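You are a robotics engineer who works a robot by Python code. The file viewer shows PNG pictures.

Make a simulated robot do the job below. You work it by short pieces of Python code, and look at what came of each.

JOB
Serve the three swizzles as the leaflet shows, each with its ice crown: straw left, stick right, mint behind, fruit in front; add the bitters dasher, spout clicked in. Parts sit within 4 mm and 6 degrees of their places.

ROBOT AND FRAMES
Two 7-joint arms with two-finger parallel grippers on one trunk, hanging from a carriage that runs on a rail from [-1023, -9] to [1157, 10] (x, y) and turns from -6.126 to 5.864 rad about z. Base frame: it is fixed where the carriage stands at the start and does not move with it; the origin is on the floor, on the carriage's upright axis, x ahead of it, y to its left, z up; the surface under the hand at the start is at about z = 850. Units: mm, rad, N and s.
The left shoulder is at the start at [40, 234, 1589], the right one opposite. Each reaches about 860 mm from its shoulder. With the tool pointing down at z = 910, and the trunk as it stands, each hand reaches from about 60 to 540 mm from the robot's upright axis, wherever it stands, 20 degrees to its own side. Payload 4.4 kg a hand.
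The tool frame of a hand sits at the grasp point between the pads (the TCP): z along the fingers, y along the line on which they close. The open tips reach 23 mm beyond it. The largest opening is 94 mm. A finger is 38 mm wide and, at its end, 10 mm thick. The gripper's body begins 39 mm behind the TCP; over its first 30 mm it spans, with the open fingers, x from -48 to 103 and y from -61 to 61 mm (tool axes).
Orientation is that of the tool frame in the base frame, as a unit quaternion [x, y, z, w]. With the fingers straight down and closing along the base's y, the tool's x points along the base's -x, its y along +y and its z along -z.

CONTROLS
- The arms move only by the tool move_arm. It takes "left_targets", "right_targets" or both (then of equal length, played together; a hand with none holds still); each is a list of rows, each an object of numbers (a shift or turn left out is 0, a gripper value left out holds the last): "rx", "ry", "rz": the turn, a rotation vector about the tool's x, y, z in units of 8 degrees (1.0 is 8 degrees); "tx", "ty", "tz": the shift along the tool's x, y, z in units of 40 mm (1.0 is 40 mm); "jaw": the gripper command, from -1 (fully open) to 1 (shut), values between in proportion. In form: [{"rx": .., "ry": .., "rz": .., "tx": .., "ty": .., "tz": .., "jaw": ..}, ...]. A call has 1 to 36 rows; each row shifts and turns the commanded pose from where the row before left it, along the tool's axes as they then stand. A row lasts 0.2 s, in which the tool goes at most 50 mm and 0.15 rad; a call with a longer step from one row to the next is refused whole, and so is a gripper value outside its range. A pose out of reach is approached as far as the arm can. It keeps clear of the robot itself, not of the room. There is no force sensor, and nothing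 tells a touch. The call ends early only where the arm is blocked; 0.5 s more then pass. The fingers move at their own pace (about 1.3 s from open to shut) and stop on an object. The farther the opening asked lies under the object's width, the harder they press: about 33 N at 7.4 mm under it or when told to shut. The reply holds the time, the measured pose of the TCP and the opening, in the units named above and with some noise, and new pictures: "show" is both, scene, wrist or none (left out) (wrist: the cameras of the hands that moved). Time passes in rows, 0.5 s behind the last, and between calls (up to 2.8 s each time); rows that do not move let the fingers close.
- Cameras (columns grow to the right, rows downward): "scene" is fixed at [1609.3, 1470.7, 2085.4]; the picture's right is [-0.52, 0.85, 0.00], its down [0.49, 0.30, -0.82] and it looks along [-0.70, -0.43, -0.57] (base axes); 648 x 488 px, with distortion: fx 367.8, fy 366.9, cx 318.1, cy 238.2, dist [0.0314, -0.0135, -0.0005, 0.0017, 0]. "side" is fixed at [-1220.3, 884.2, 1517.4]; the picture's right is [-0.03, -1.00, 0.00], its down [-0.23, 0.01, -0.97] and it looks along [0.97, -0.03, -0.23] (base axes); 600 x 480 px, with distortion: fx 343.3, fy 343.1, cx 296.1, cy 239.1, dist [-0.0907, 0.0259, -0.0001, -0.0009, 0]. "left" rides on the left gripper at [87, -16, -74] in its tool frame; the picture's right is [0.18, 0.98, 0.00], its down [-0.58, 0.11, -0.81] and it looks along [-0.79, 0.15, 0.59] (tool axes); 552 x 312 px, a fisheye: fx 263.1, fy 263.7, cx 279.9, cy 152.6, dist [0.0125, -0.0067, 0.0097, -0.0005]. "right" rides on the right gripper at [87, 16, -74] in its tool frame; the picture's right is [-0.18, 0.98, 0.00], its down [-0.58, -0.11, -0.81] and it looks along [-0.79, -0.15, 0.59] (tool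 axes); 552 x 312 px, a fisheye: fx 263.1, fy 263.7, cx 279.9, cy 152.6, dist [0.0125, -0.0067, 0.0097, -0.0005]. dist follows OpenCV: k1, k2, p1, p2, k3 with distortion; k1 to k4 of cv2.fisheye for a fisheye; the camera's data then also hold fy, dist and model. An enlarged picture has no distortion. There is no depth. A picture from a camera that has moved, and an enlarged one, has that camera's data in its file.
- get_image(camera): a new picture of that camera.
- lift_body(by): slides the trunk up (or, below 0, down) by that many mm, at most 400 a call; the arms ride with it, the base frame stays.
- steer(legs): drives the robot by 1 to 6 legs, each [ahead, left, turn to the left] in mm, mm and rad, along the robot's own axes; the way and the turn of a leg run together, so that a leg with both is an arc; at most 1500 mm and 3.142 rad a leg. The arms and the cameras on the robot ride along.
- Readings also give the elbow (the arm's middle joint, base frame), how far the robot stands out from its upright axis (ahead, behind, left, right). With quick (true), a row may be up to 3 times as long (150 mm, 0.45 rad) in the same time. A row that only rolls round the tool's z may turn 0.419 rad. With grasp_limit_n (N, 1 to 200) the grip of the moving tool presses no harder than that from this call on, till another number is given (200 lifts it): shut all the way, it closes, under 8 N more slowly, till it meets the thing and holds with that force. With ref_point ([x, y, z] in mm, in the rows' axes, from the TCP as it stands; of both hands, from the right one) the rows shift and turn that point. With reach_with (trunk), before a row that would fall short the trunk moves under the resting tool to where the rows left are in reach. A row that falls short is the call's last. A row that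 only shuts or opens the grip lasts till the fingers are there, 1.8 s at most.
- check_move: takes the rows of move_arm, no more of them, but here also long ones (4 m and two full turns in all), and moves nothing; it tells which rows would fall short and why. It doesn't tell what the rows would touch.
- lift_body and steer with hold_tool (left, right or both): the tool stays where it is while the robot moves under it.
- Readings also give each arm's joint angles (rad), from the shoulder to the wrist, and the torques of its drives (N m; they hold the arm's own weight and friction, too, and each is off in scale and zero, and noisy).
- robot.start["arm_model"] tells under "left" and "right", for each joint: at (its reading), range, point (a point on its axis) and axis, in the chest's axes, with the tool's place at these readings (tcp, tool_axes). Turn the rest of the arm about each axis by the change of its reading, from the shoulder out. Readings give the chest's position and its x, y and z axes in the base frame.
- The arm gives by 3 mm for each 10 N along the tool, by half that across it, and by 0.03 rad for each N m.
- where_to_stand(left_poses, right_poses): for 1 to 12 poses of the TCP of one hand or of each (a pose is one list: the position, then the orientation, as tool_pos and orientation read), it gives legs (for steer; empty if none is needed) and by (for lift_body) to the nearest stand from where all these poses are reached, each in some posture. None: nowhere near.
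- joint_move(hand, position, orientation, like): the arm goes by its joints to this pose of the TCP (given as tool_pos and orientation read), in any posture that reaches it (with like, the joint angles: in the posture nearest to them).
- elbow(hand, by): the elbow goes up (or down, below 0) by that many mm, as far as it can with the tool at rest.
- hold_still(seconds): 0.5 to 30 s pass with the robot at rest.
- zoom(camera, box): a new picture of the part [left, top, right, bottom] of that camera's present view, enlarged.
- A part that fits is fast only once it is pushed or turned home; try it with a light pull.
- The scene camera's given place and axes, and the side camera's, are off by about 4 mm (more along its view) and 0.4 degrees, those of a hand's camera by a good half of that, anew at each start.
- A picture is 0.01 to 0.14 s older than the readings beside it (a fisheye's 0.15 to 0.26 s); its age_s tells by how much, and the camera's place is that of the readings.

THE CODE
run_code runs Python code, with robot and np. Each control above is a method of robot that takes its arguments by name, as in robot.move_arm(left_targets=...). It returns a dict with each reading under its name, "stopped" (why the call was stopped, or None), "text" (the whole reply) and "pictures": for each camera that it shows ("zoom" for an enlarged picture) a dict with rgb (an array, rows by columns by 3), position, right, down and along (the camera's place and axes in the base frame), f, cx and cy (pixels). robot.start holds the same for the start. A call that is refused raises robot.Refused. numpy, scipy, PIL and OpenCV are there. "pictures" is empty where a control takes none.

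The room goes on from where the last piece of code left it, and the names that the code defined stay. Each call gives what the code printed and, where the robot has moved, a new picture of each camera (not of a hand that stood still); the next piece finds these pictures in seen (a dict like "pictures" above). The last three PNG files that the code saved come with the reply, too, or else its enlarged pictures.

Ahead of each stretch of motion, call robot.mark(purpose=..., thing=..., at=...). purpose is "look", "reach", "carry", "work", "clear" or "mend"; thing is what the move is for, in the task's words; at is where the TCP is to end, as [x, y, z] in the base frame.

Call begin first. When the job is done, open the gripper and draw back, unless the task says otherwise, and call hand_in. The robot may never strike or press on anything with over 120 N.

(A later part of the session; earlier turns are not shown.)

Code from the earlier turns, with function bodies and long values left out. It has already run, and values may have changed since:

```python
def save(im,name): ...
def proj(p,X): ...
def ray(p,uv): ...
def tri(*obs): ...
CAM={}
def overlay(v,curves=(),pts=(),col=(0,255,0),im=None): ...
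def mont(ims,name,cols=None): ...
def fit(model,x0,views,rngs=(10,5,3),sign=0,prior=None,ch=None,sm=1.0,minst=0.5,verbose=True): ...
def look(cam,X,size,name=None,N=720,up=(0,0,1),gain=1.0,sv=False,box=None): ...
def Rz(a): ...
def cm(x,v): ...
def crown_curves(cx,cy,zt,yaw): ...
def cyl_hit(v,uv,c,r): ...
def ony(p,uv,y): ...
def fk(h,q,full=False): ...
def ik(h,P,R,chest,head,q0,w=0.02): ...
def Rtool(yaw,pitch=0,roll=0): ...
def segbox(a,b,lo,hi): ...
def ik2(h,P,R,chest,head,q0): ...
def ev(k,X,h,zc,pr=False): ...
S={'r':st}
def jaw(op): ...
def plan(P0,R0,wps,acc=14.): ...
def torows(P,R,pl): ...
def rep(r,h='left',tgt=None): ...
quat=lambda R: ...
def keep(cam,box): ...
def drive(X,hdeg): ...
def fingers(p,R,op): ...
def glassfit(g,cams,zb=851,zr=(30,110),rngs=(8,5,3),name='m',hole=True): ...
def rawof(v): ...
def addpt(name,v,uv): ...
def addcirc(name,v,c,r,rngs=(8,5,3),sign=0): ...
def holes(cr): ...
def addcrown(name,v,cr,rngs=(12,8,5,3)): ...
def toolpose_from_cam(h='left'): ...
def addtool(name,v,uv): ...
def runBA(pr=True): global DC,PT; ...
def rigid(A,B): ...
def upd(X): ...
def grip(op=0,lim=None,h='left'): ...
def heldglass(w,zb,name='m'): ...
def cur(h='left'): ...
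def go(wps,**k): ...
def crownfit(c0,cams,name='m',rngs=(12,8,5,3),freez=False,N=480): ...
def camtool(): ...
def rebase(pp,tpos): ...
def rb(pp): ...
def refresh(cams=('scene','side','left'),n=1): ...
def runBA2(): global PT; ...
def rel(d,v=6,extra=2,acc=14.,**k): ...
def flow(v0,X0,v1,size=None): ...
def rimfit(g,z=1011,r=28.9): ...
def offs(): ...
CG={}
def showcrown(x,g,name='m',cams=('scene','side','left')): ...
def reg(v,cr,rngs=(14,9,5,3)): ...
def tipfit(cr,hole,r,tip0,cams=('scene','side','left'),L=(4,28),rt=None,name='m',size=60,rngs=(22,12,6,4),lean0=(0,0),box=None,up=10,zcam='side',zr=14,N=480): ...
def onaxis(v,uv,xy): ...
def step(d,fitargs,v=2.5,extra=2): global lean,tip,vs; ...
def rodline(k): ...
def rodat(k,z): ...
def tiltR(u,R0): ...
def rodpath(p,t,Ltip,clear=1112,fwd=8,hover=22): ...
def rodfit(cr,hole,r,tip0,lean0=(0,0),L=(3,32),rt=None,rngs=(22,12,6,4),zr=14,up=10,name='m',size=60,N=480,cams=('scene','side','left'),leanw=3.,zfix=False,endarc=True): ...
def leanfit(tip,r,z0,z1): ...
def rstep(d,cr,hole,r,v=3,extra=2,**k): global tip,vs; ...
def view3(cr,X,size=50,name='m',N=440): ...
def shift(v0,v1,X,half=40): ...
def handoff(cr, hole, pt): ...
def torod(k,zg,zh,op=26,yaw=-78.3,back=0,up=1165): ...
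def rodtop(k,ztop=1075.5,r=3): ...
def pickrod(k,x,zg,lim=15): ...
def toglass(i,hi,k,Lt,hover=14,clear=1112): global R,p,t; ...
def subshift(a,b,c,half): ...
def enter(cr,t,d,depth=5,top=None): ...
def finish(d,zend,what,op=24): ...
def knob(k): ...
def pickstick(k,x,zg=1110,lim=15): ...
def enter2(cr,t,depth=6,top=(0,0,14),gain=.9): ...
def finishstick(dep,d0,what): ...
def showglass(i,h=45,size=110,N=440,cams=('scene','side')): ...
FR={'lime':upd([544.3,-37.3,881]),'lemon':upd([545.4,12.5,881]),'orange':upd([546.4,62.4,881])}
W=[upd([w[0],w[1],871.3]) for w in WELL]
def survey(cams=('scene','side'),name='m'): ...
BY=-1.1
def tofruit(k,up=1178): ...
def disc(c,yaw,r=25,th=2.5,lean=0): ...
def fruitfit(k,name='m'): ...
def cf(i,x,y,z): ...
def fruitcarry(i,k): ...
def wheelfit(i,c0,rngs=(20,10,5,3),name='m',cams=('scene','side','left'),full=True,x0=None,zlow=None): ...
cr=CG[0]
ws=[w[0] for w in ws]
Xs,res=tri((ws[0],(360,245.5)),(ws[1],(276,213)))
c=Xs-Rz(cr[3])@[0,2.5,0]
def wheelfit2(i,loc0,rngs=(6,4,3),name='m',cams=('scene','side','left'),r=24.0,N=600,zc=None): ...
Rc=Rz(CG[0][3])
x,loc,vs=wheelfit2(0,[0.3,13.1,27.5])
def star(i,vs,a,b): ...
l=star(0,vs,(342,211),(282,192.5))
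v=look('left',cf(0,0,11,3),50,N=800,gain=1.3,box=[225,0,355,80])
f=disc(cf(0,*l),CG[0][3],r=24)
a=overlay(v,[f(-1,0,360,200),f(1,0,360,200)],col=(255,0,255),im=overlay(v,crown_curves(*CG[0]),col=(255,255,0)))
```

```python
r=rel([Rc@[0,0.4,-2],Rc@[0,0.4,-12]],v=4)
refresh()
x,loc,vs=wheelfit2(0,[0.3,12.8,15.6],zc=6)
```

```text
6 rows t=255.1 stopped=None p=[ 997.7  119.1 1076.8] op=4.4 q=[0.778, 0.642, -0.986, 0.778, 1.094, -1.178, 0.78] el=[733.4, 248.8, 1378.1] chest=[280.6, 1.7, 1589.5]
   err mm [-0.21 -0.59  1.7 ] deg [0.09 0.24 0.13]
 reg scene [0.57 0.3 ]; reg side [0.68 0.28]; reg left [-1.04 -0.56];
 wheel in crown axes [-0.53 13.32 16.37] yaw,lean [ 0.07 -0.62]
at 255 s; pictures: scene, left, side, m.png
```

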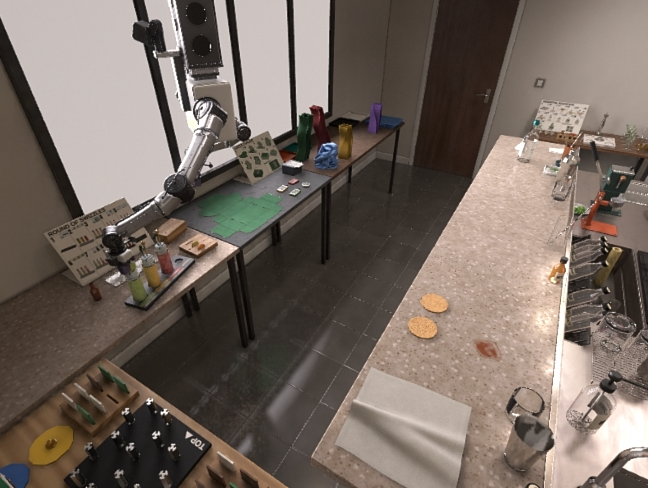

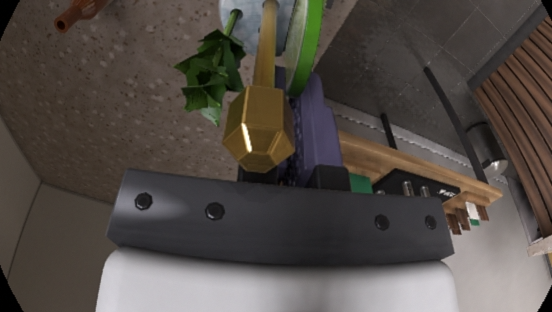

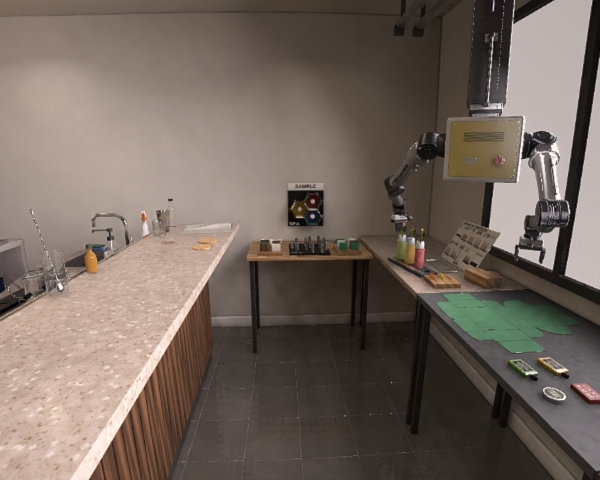

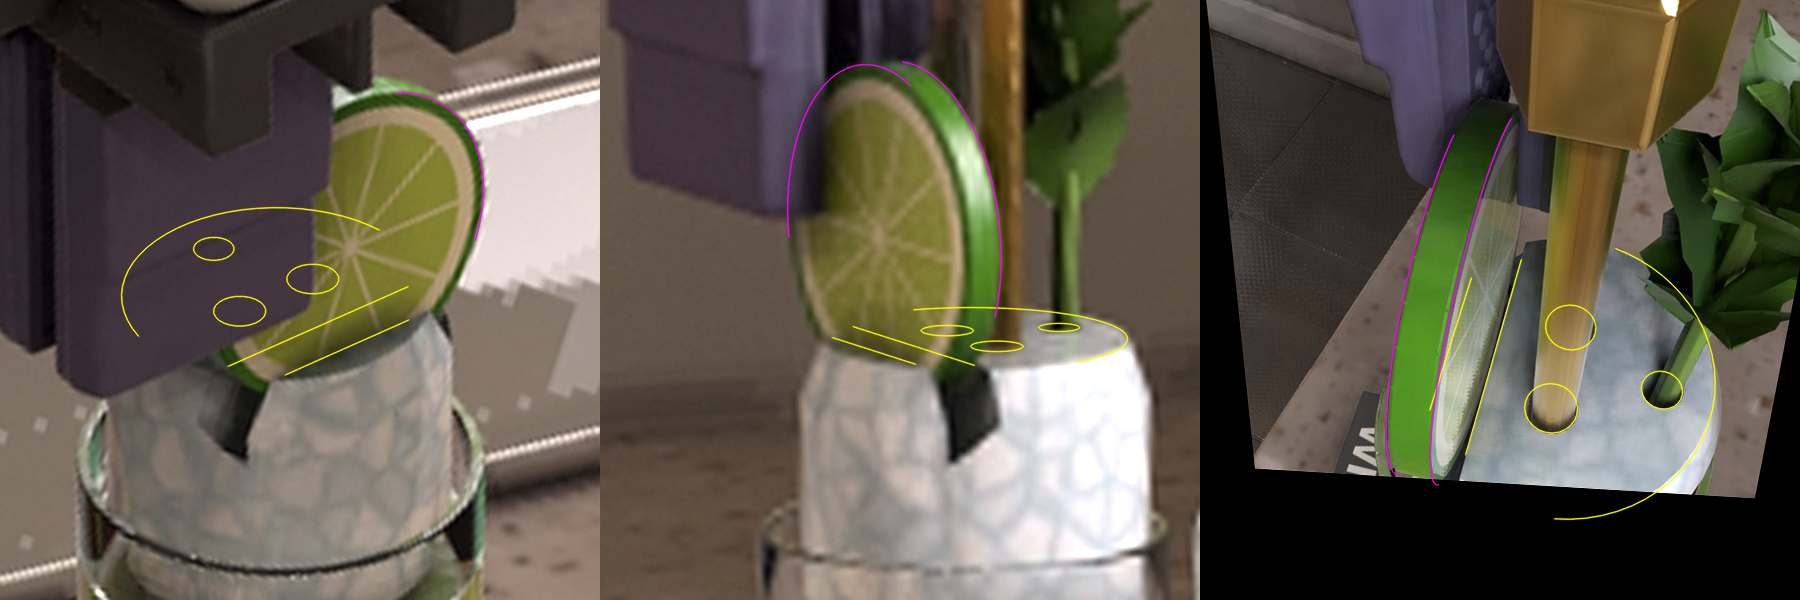

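```python
def onplane(v,uv,P,n):
    d=ray(v,uv);o=v['position'];return o+d*((P-o)@n)/(d@n)
cr=CG[0];n=Rc@[0,1,0]
for v,uv,y in [(vs[1],(351,461),16.25),(vs[1],(400,425),9.72),(vs[0],(247,461),16.25),(vs[0],(198,422),9.72)]:
    X_=onplane(v,uv,cf(0,0,y,0),n);l=Rc.T@(X_-cr[:3]);print(l, 'z0 for r 24.5:',l[2]+np.sqrt(max(0,24.5**2-l[0]**2)))
star(0,vs,(350,246),(279,238))
save(vs[0]['rgb'][:50,:50],'m.png')
```

```text
[-20.31  16.25 -12.15] z0 for r 24.5: 1.5489017407895442
[-22.71   9.72  -7.35] z0 for r 24.5: 1.8445141627332262
[ 17.63  16.25 -11.94] z0 for r 24.5: 5.079127565968712
[21.24  9.72 -7.34] z0 for r 24.5: 4.8622956137600735
star centre [-0.97 13.29 16.28] [0.2 0.2]
at 255 s; pictures: m.png
```

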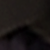

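```python
p,R=cur();print(p,S['tgt'][0])
r=rel([Rc@[0.7,-0.2,-10.3]],v=3.5)
refresh()
x,loc,vs=wheelfit2(0,[0,13,6],zc=6)
```

```text
[ 997.7  119.1 1076.8] [ 997.91  119.69 1075.1 ]
5 rows t=256.2 stopped=None p=[ 999.5  118.5 1065.7] op=4.4 q=[0.782, 0.609, -0.984, 0.707, 1.096, -1.154, 0.744] el=[732.4, 241.3, 1373.7] chest=[280.6, 1.7, 1589.5]
   err mm [ 1.07 -0.56 -0.8 ] deg [0.09 0.24 0.13]
 reg scene [-0.46  0.23]; reg side [0.65 0.33]; reg left [-0.79 -1.24];
 wheel in crown axes [ 1.24 12.34  5.57] yaw,lean [-1.26  0.29]
at 256 s; pictures: scene, left, side, m.png
```

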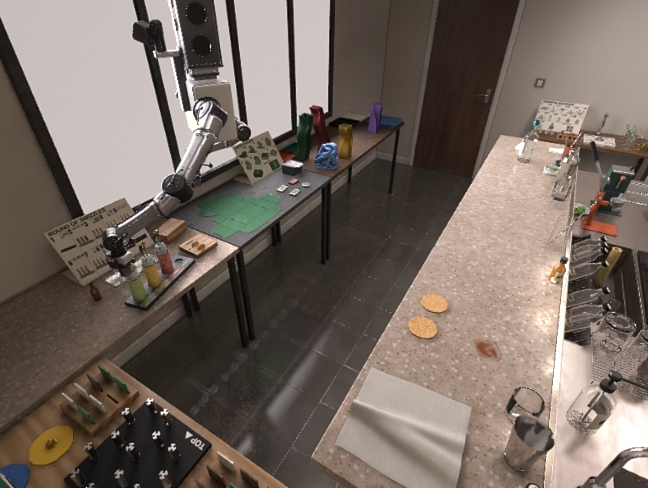

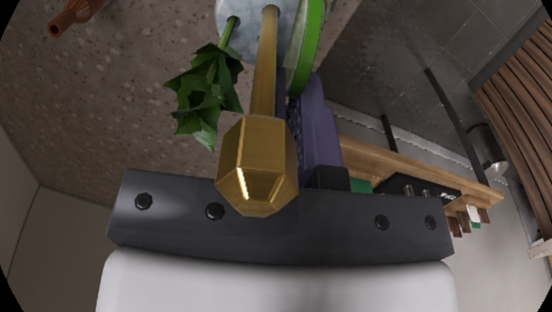

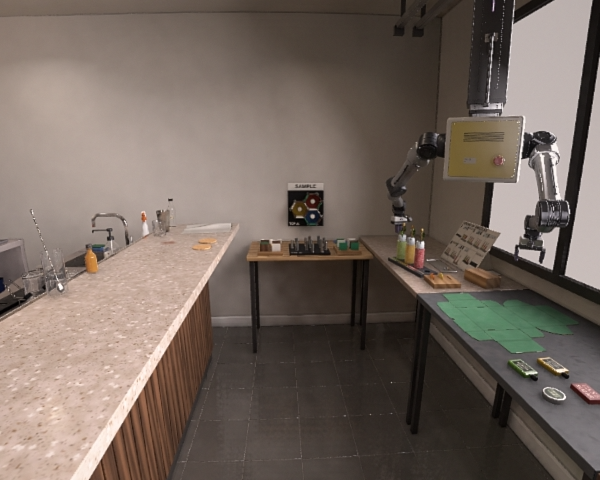

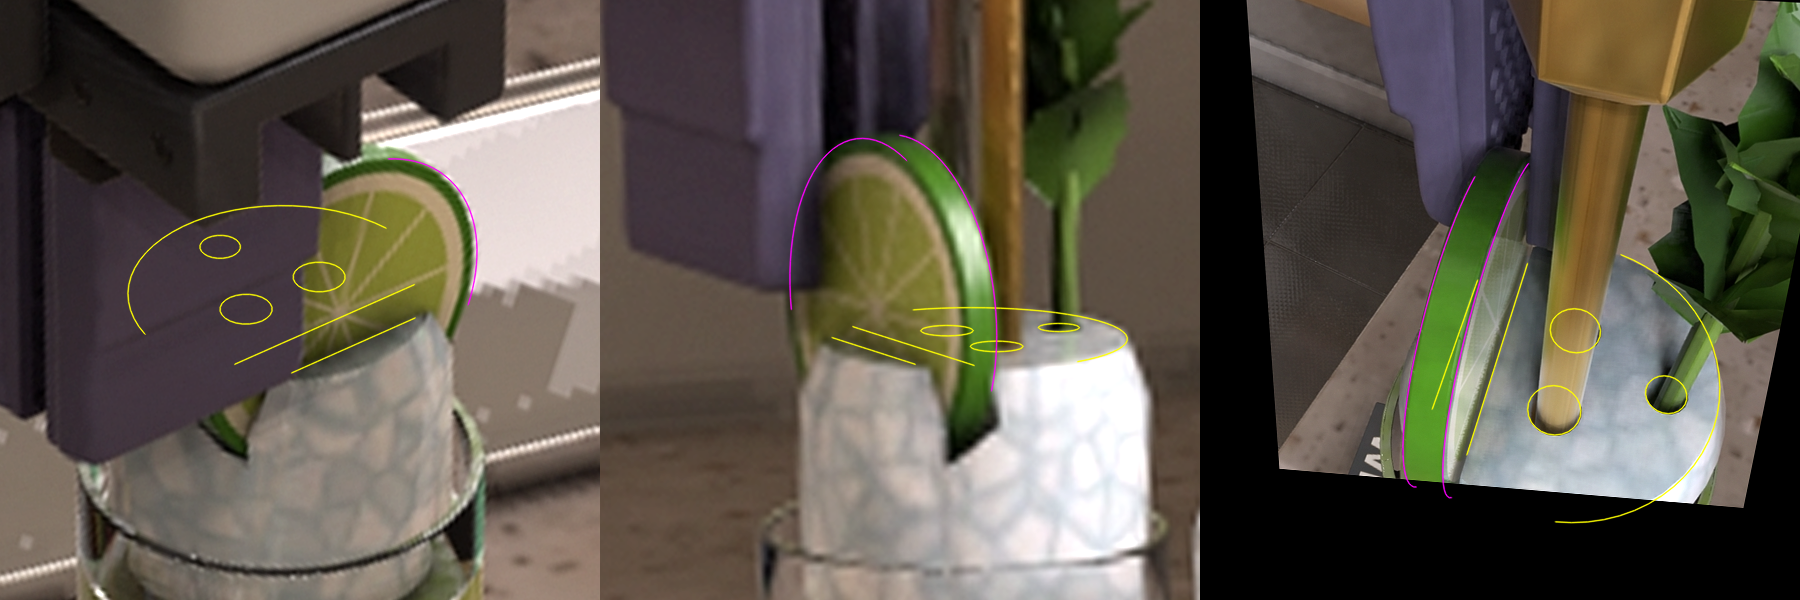

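```python
p,R=cur()
robot.mark(purpose='clear',thing='lime wheel',at=(p+[0,0,100]).tolist())
r=grip(13)
refresh()
x,loc,vs=wheelfit2(0,[0,13,4.5],zc=6)
```

```text
t=257.1 stopped=None p=[ 999.5  118.5 1065.7] op=13.4 q=[0.782, 0.609, -0.984, 0.707, 1.096, -1.154, 0.744] el=[732.4, 241.3, 1373.7] chest=[280.6, 1.7, 1589.5]
 reg scene [ 0.49 -1.08]; reg side [0.42 0.31]; reg left [-0.83 -0.83];
 wheel in crown axes [ 0.54 12.65  3.18] yaw,lean [-0.35 -0.14]
at 257 s; pictures: scene, left, side, m.png
```

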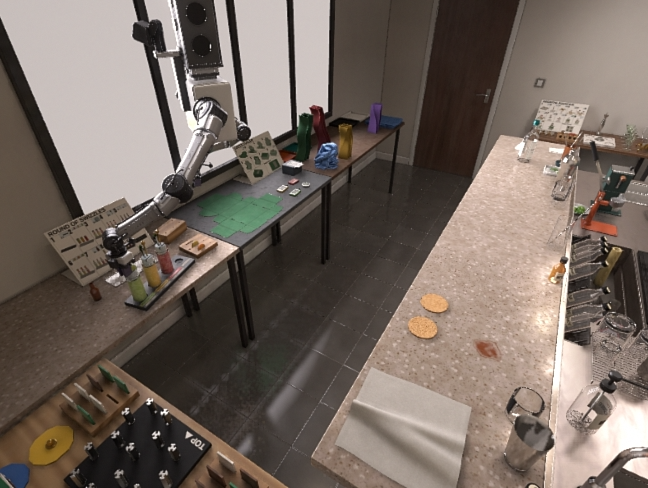

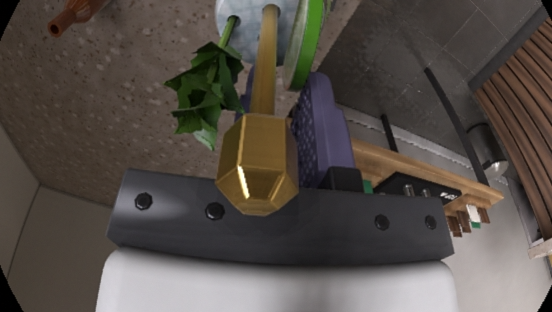

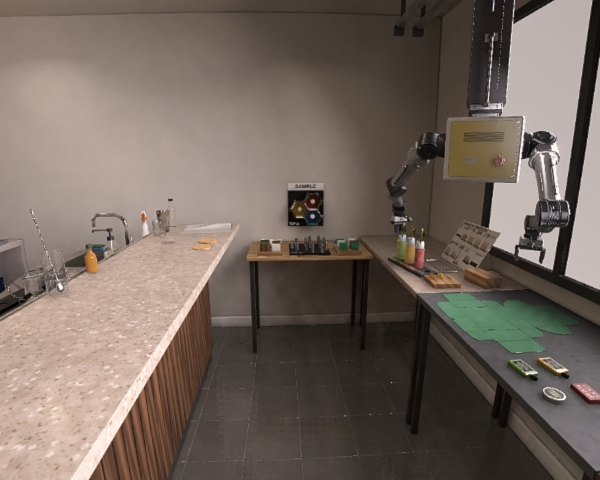

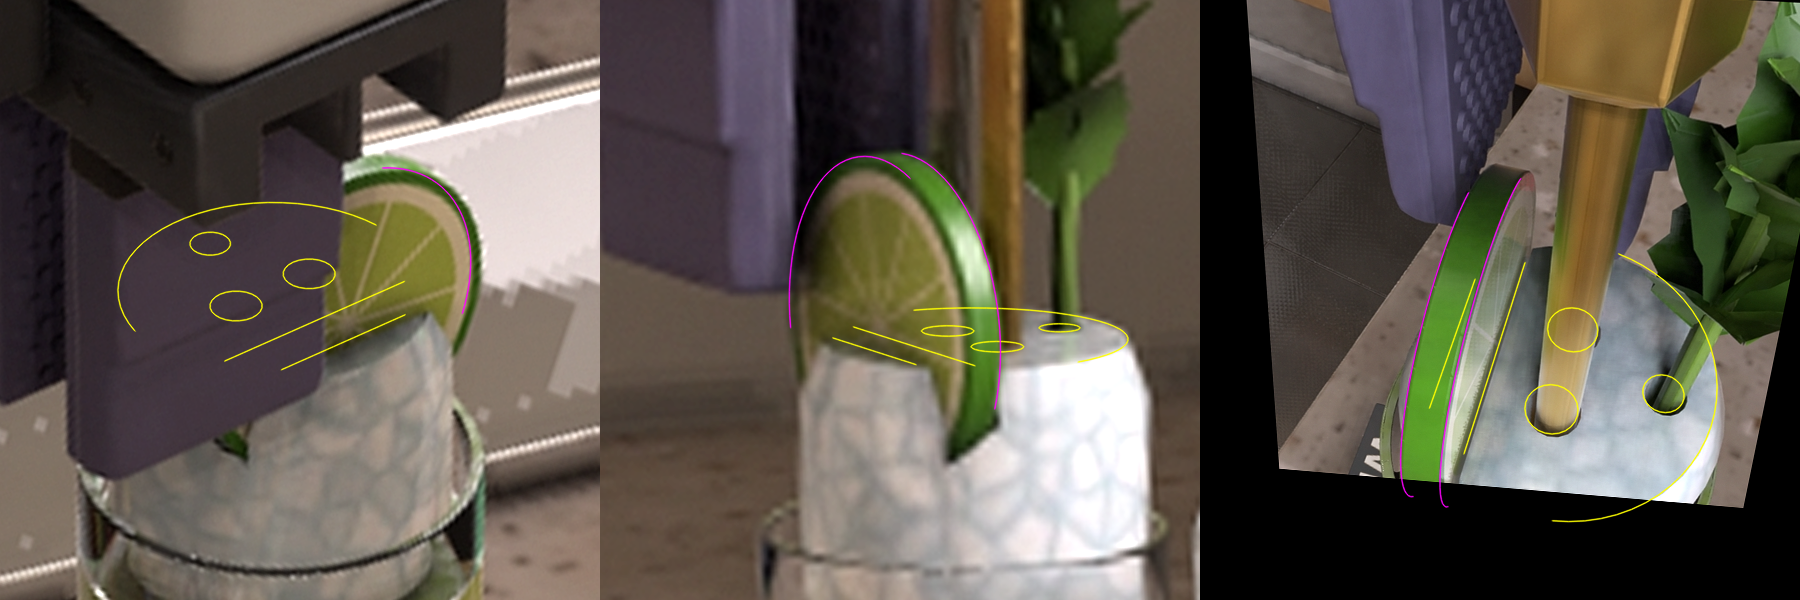

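```python
ims=[]
for c in ('scene','side'):
    v=look(c,[560,60,880],200,N=700,gain=1.2)
    ims.append(overlay(v,[disc(FR[k],BY,r=24)(1,0,180) for k in ('orange','lemon')]))
mont(ims,'m');print(FR,BY)
```

```text
{'lime': array([546.66, -38.02, 880.58]), 'lemon': array([547.73,  11.78, 880.57]), 'orange': array([548.7 ,  61.68, 880.55])} -1.1
at 257 s; pictures: m.png
```

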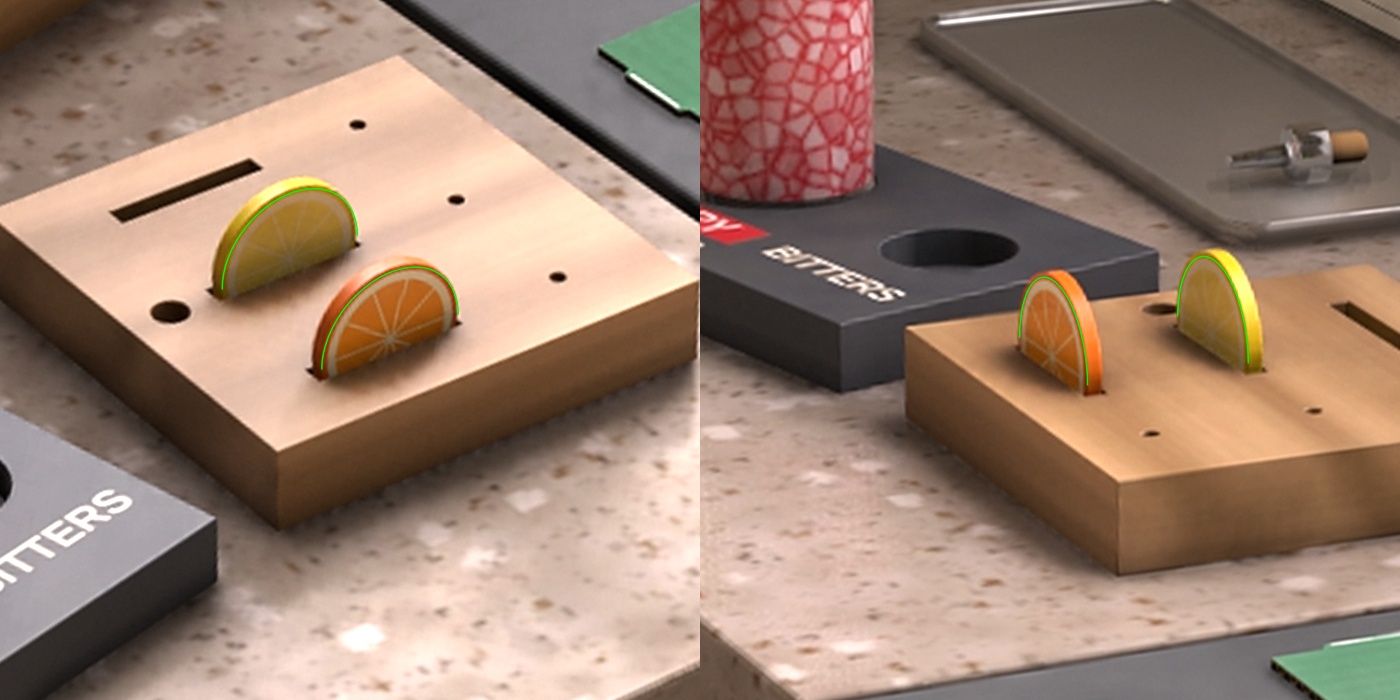

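```python
def fromcrown(i,k):
    p,R=cur()
    up=cf(i,36,16,74)
    robot.mark(purpose='clear',thing='fruit wheel just placed',at=up.tolist())
    go([dict(p=p+Rz(CG[i][3])@[1.5,0,32],v=12,b=4),dict(p=up,v=20)],extra=0)
    g=FR[k]+Rz(BY)@[32,0,24.5]
    robot.mark(purpose='reach',thing=k+' wheel',at=g.tolist())
    Rb=Rtool(BY)
    wp=[dict(p=cf(i,36,58,78),b=22),dict(p=cf(2,-85,58,78),b=45,op=22),dict(p=g+[0,0,95],R=Rb,b=30),dict(p=g+[0,0,38],v=25)]
    r=go(wp,extra=2);refresh();return g
g=fromcrown(0,'orange')
x,im=fruitfit('orange');save(im,'m.png');print(x)
```

```text
5 rows t=258.6 stopped=None p=[1000.9  124.5 1111.5] op=13.4 q=[0.78, 0.714, -0.965, 0.916, 1.093, -1.255, 0.834] el=[733.3, 273.7, 1389.4] chest=[280.5, 1.7, 1589.5]
   err mm [ 0.08  1.37 -0.07] deg [0.09 0.24 0.13]
20 rows t=262.6 stopped=None p=[579.3  58.6 944.3] op=22.2 q=[0.188, 0.661, -1.29, 1.658, 0.403, -1.096, 1.635] el=[589.1, 331.3, 1281.9] chest=[280.6, 1.7, 1589.0]
   err mm [-1.4  -2.46  1.25] deg [0.23 0.11 0.18]
fit [-0.7  -2.17  0.06  2.21] medres 0.19
[-0.7  -2.17  0.06  2.21]
at 263 s; pictures: scene, left, side, m.png
```

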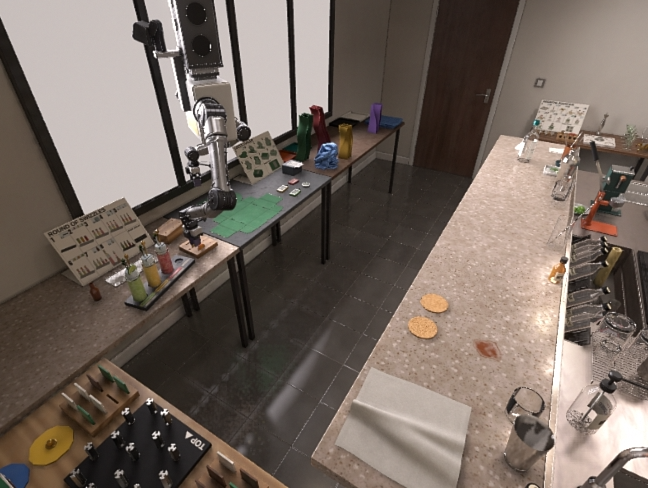

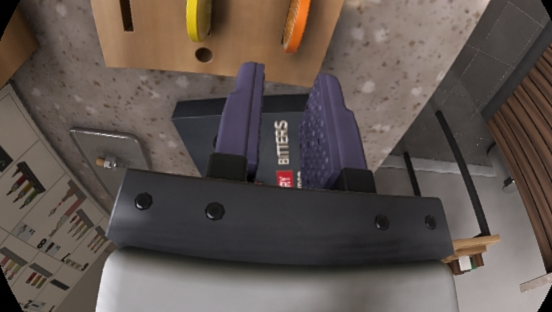

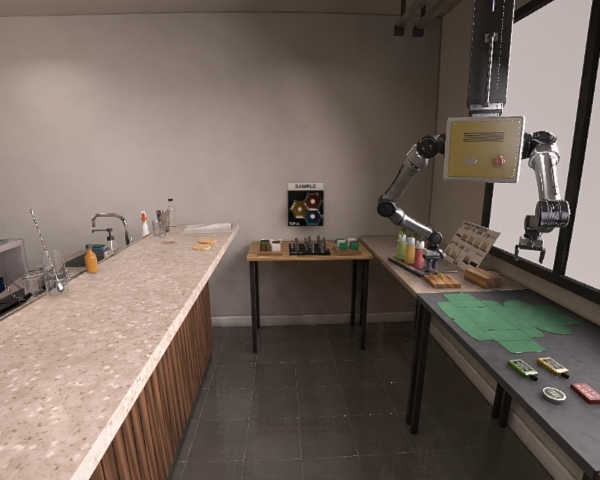

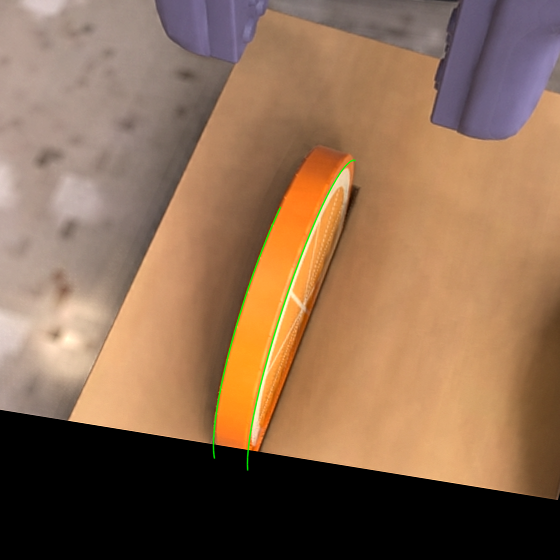

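```python
r=go([dict(p=g+[-0.7,-1.7,20],v=12,b=5),dict(p=g+[-0.7,-1.7,0],v=8)],extra=1)
r=grip(0,lim=15)
refresh()
ims=[look(c,FR['orange']+[10,0,15],90,N=560,gain=1.2)['rgb'] for c in ('scene','side','left')]
mont(ims,'m')
```

```text
6 rows t=263.9 stopped=None p=[578.7  60.5 906. ] op=22.2 q=[0.192, 0.599, -1.312, 1.491, 0.403, -0.991, 1.609] el=[582.9, 316.3, 1271.7] chest=[280.4, 1.7, 1588.9]
   err mm [-1.3   1.14  0.95] deg [0.23 0.11 0.18]
t=265.9 stopped=None p=[578.7  60.8 906. ] op=4.4 q=[0.192, 0.6, -1.312, 1.491, 0.403, -0.991, 1.609] el=[582.9, 316.3, 1271.7] chest=[280.5, 1.8, 1588.9]
at 266 s; pictures: scene, left, side, m.png
```

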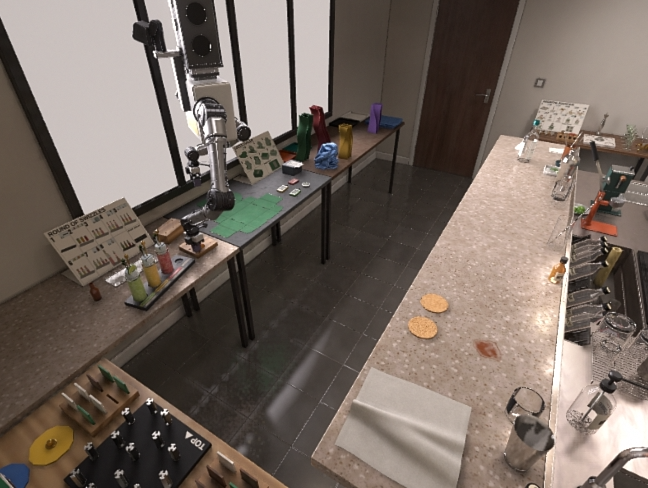

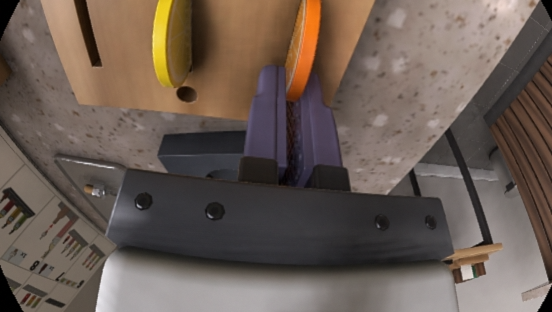

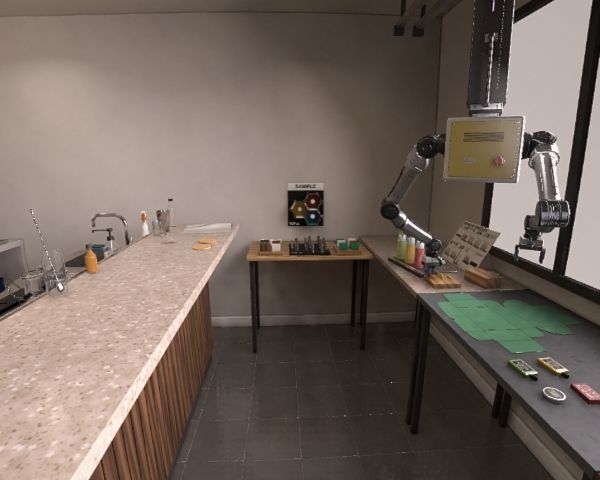

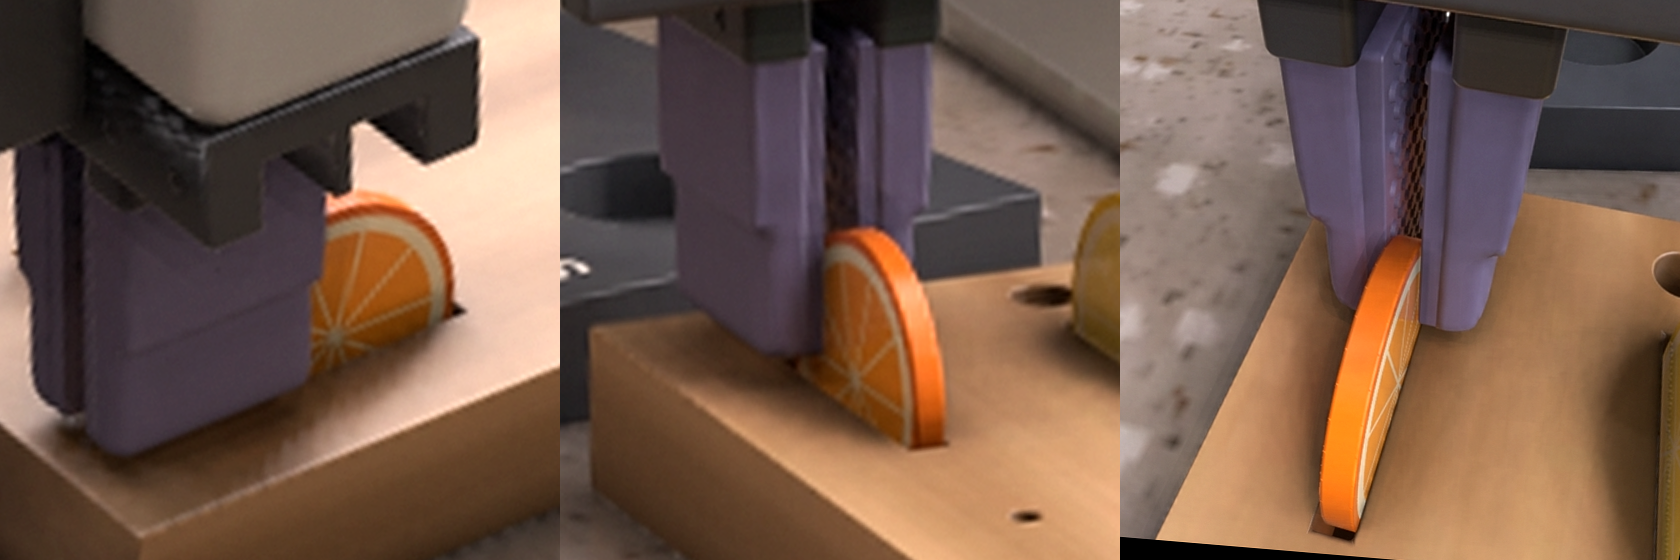

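```python
ims=[]
for i in range(3):
    x,vs_=crownfit(CG[i],('scene','side'),name=None,rngs=(8,5,3))
    print(i,x-np.array(CG[i]), 'to well',(Rz(-12.75)@np.r_[x[:2]-np.array(W[i][:2]),0])[:2])
    ims+= [overlay(v,crown_curves(*x)) for v in vs_]
mont([ims[0],ims[2],ims[4],ims[1],ims[3],ims[5]],'m',3)
```

```text
fit [969.05  99.83  12.97] medres 0.38
0 [-0.19  0.24  0.    0.24] to well [-0.17  0.87]
fit [868.71  78.06  12.07] medres 0.26
1 [ 0.   -0.02  0.   -0.12] to well [-2.68  1.84]
fit [773.72  53.74  11.79] medres 0.47
2 [ 0.02 -0.01  0.    0.02] to well [-0.58 -0.89]
at 266 s; pictures: m.png
```

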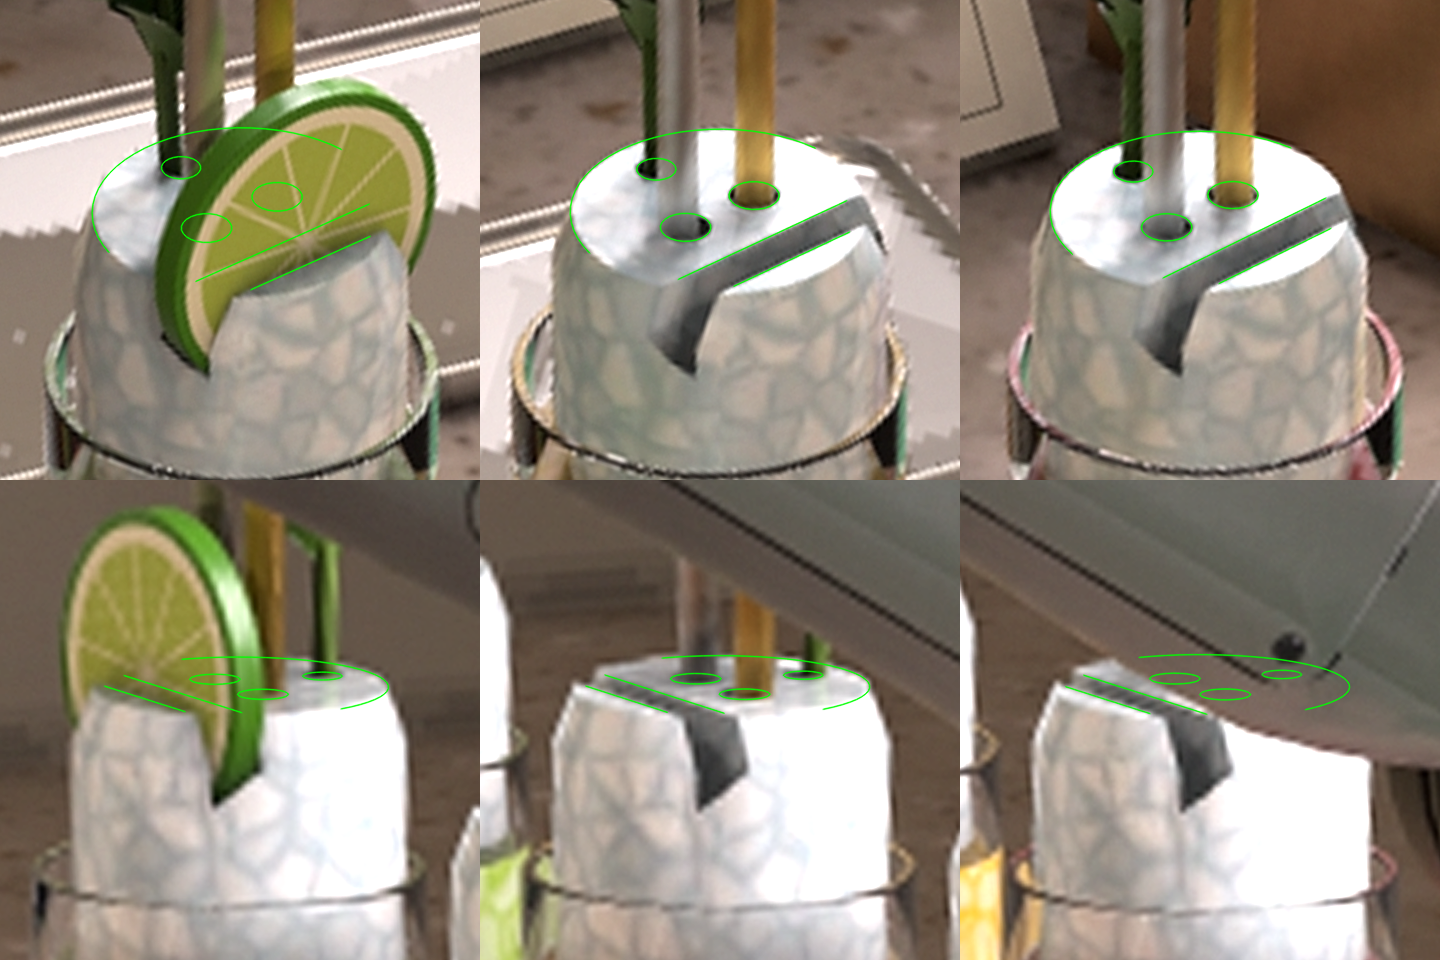

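```python
def fruitcarry(i,k):
    p,R=cur();Rp=Rtool(CG[i][3])
    robot.mark(purpose='carry',thing=f"{k} wheel into the front slot of the {['absinthe','pineapple','cherry'][i]} crown",at=cf(i,32.5,13,30).tolist())
    e=cf(2,-85,55,76)
    wp=[dict(p=p+[0,0,28],v=12,b=4),dict(p=p+[0,0,85],b=40),dict(p=e,R=Rp,b=45),dict(p=cf(i,34,50,74),b=25),dict(p=cf(i,33.5,13.5,72),b=6,v=18),dict(p=cf(i,33.5,13.5,57),v=6)]
    r=go(wp,extra=2);refresh();return r
r=fruitcarry(1,'orange')
p,R=cur();l0=Rz(-CG[1][3])@(p+R@[31.5,0,25]-CG[1][:3]);print(l0)
x,loc,vs=wheelfit2(1,l0,rngs=(14,8,4,3))
```

```text
21 rows t=270.2 stopped=None p=[ 900.6   98.9 1092.3] op=4.4 q=[0.621, 0.829, -1.031, 1.353, 1.026, -1.239, 1.169] el=[704.5, 331.5, 1379.2] chest=[281.7, 1.4, 1590.1]
   err mm [ 2.    0.54 -2.27] deg [0.2  0.25 0.1 ]
[ 4.06 13.61 29.73]
 reg scene [ 0.05 -0.04]; reg side [-0.19  0.06]; reg left [-1.3  -0.29];
 wheel in crown axes [ 5.54 13.43 32.17] yaw,lean [-0.46 -0.33]
at 270 s; pictures: scene, left, side, m.png
```

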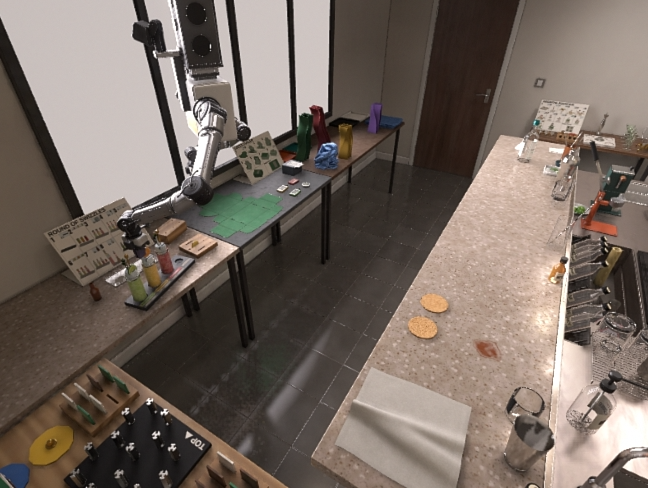

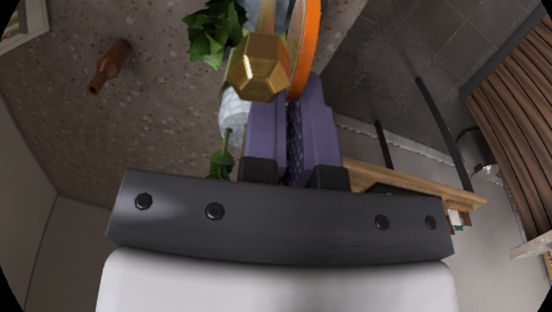

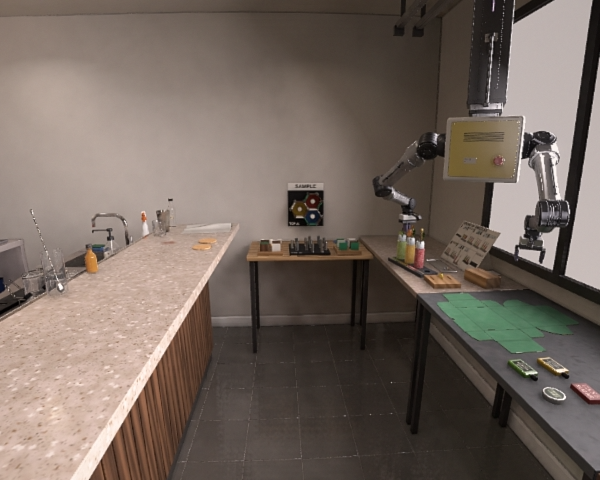

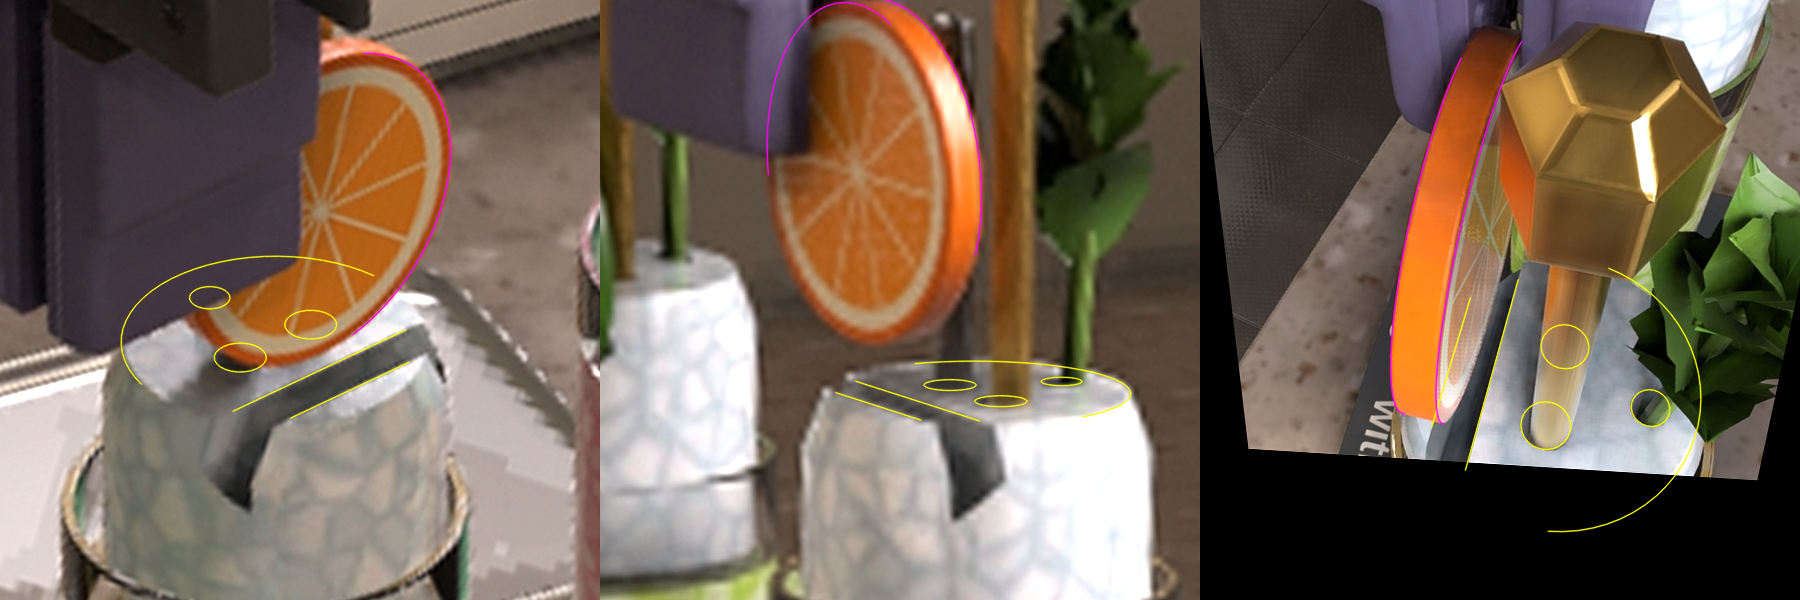

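```python
l=star(1,vs,(320,213),(258,172))
v=look('side',cf(1,10,5,70),120,N=600,gain=1.4);v2=look('scene',cf(1,10,5,70),120,N=600,gain=1.4)
mont([v['rgb'],v2['rgb']],'m')
```

```text
star centre [ 5.46 13.65 32.17] [0.26 0.26]
at 270 s; pictures: m.png
```

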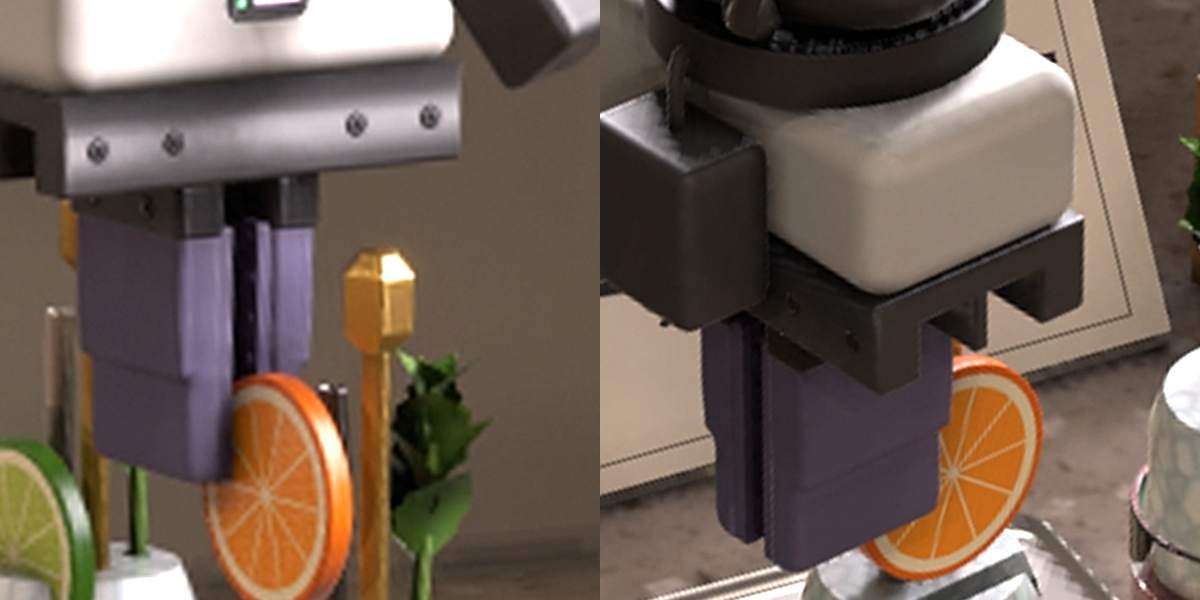

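```python
survey()
```

```text
fit [ 969.17  100.14 1037.8    13.09] medres 0.45
0 glass-well [0.65 2.09] crown-well [-0.24  1.11] crown-glass [-0.89 -0.98] z 1037.8 yaw 0.3
fit [ 868.56   78.1  1037.57   12.77] medres 0.33
1 glass-well [-1.57  0.67] crown-well [-3.17  1.24] crown-glass [-1.6   0.57] z 1037.6 yaw 0.0
fit [ 773.72   53.7  1037.41   11.96] medres 0.28
2 glass-well [-0.87 -1.04] crown-well [-0.37 -1.04] crown-glass [0.5 0. ] z 1037.4 yaw -0.8
at 270 s; pictures: none, as the robot has not moved
```

```python
Rc=Rz(CG[1][3])
r=rel([Rc@[-3.2,-0.5,-4],Rc@[-3.2,-0.5,-16]],v=4)
refresh()
x,loc,vs=wheelfit2(1,[2.3,13,16],zc=6)
```

```text
7 rows t=271.7 stopped=None p=[ 898.4   96.3 1077. ] op=4.4 q=[0.607, 0.806, -1.035, 1.319, 1.014, -1.213, 1.161] el=[702.6, 322.3, 1372.3] chest=[281.8, 1.4, 1590.1]
   err mm [ 0.82 -1.44  0.7 ] deg [ 0.1   0.13 -0.02]
 reg scene [-0.11  0.02]; reg side [ 0.52 -0.12]; reg left [-0.76 -0.84];
 wheel in crown axes [ 2.6  12.54 16.58] yaw,lean [ 0.27 -0.84]
at 272 s; pictures: scene, left, side, m.png
```

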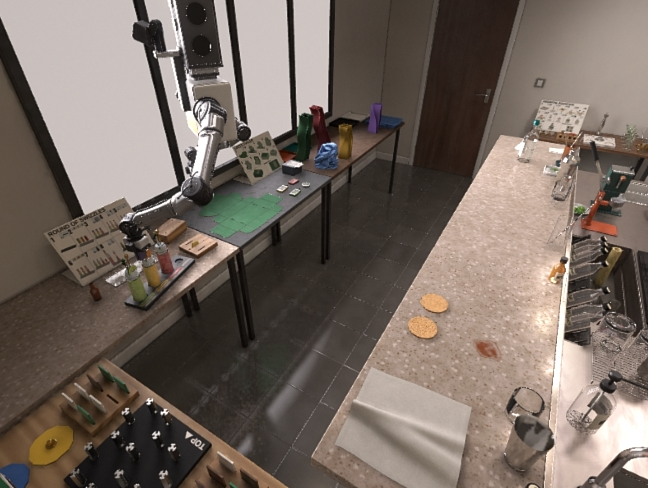

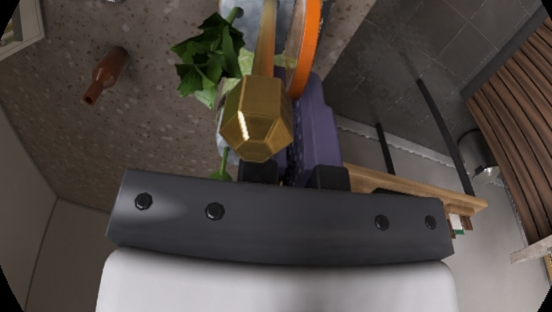

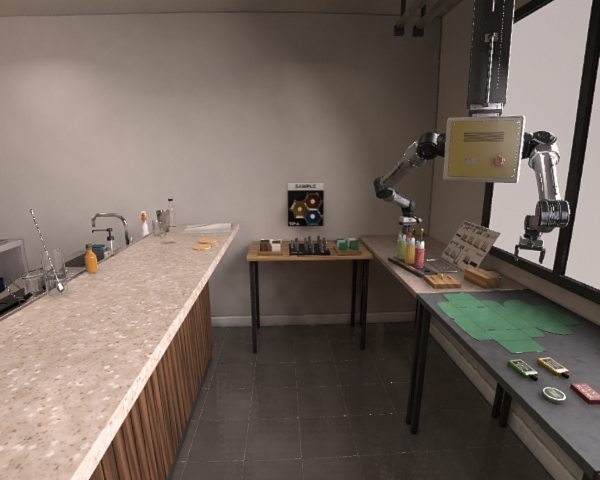

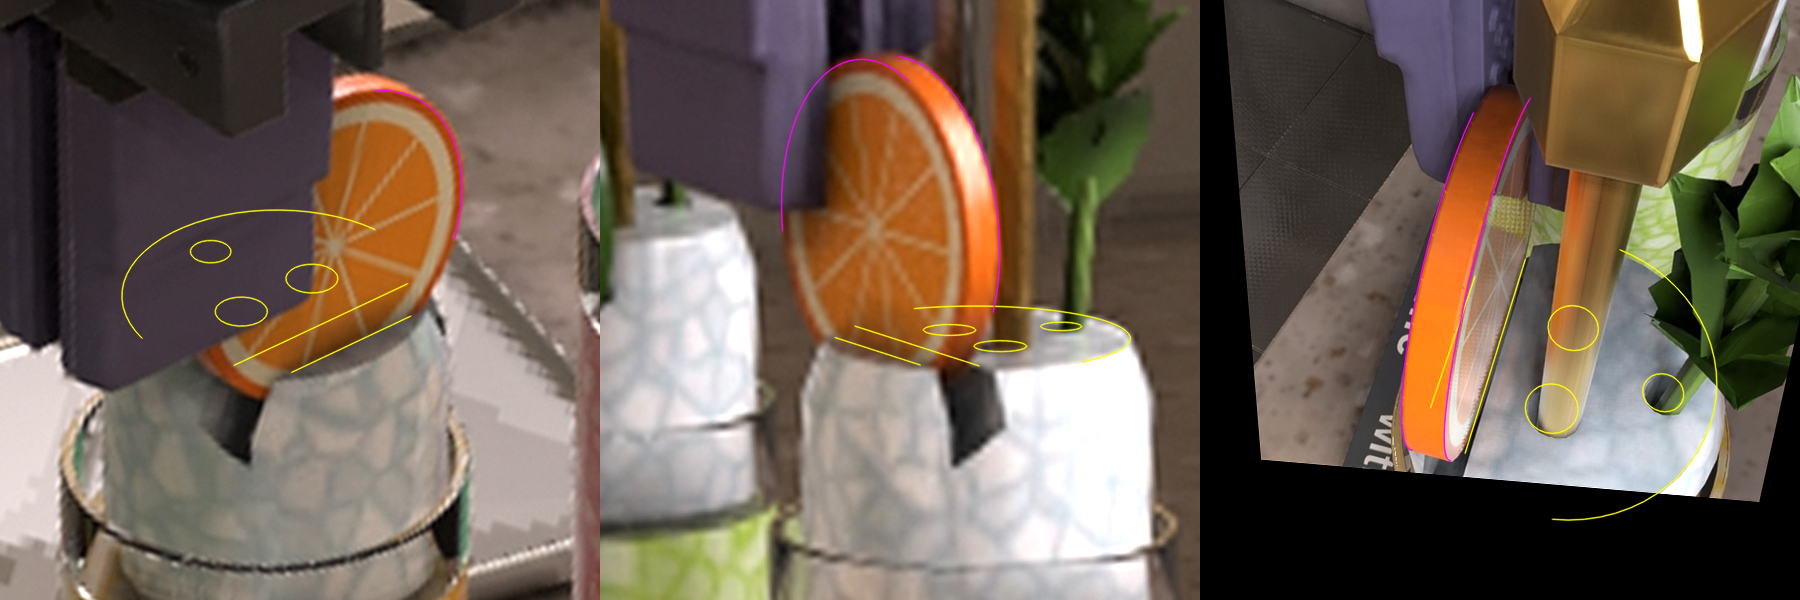

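```python
r=rel([Rc@[-0.2,-1.2,-7],Rc@[-0.3,-1.6,-12.0]],v=3)
refresh()
x,loc,vs=wheelfit2(1,[2.3,11,4.6],zc=6)
xc,_=crownfit(CG[1],('side','left'),name=None,rngs=(12,8,5,3));print(xc-np.array(CG[1]))
```

```text
7 rows t=273.2 stopped=None p=[ 896.7   95.4 1065.8] op=4.4 q=[0.6, 0.785, -1.038, 1.281, 1.005, -1.194, 1.148] el=[699.3, 317.0, 1363.4] chest=[281.8, 1.4, 1590.1]
   err mm [-1.74  0.73  0.8 ] deg [0.19 0.37 0.1 ]
 reg scene [ 0.21 -0.28]; reg side [-0.22 -0.32]; reg left [-0.07 -0.93];
 wheel in crown axes [ 2.53 11.13  4.51] yaw,lean [-0.85 -0.05]
fit [869.03  77.29  12.73] medres 0.35
[ 0.32 -0.8   0.    0.54]
at 273 s; pictures: scene, left, side, m.png
```

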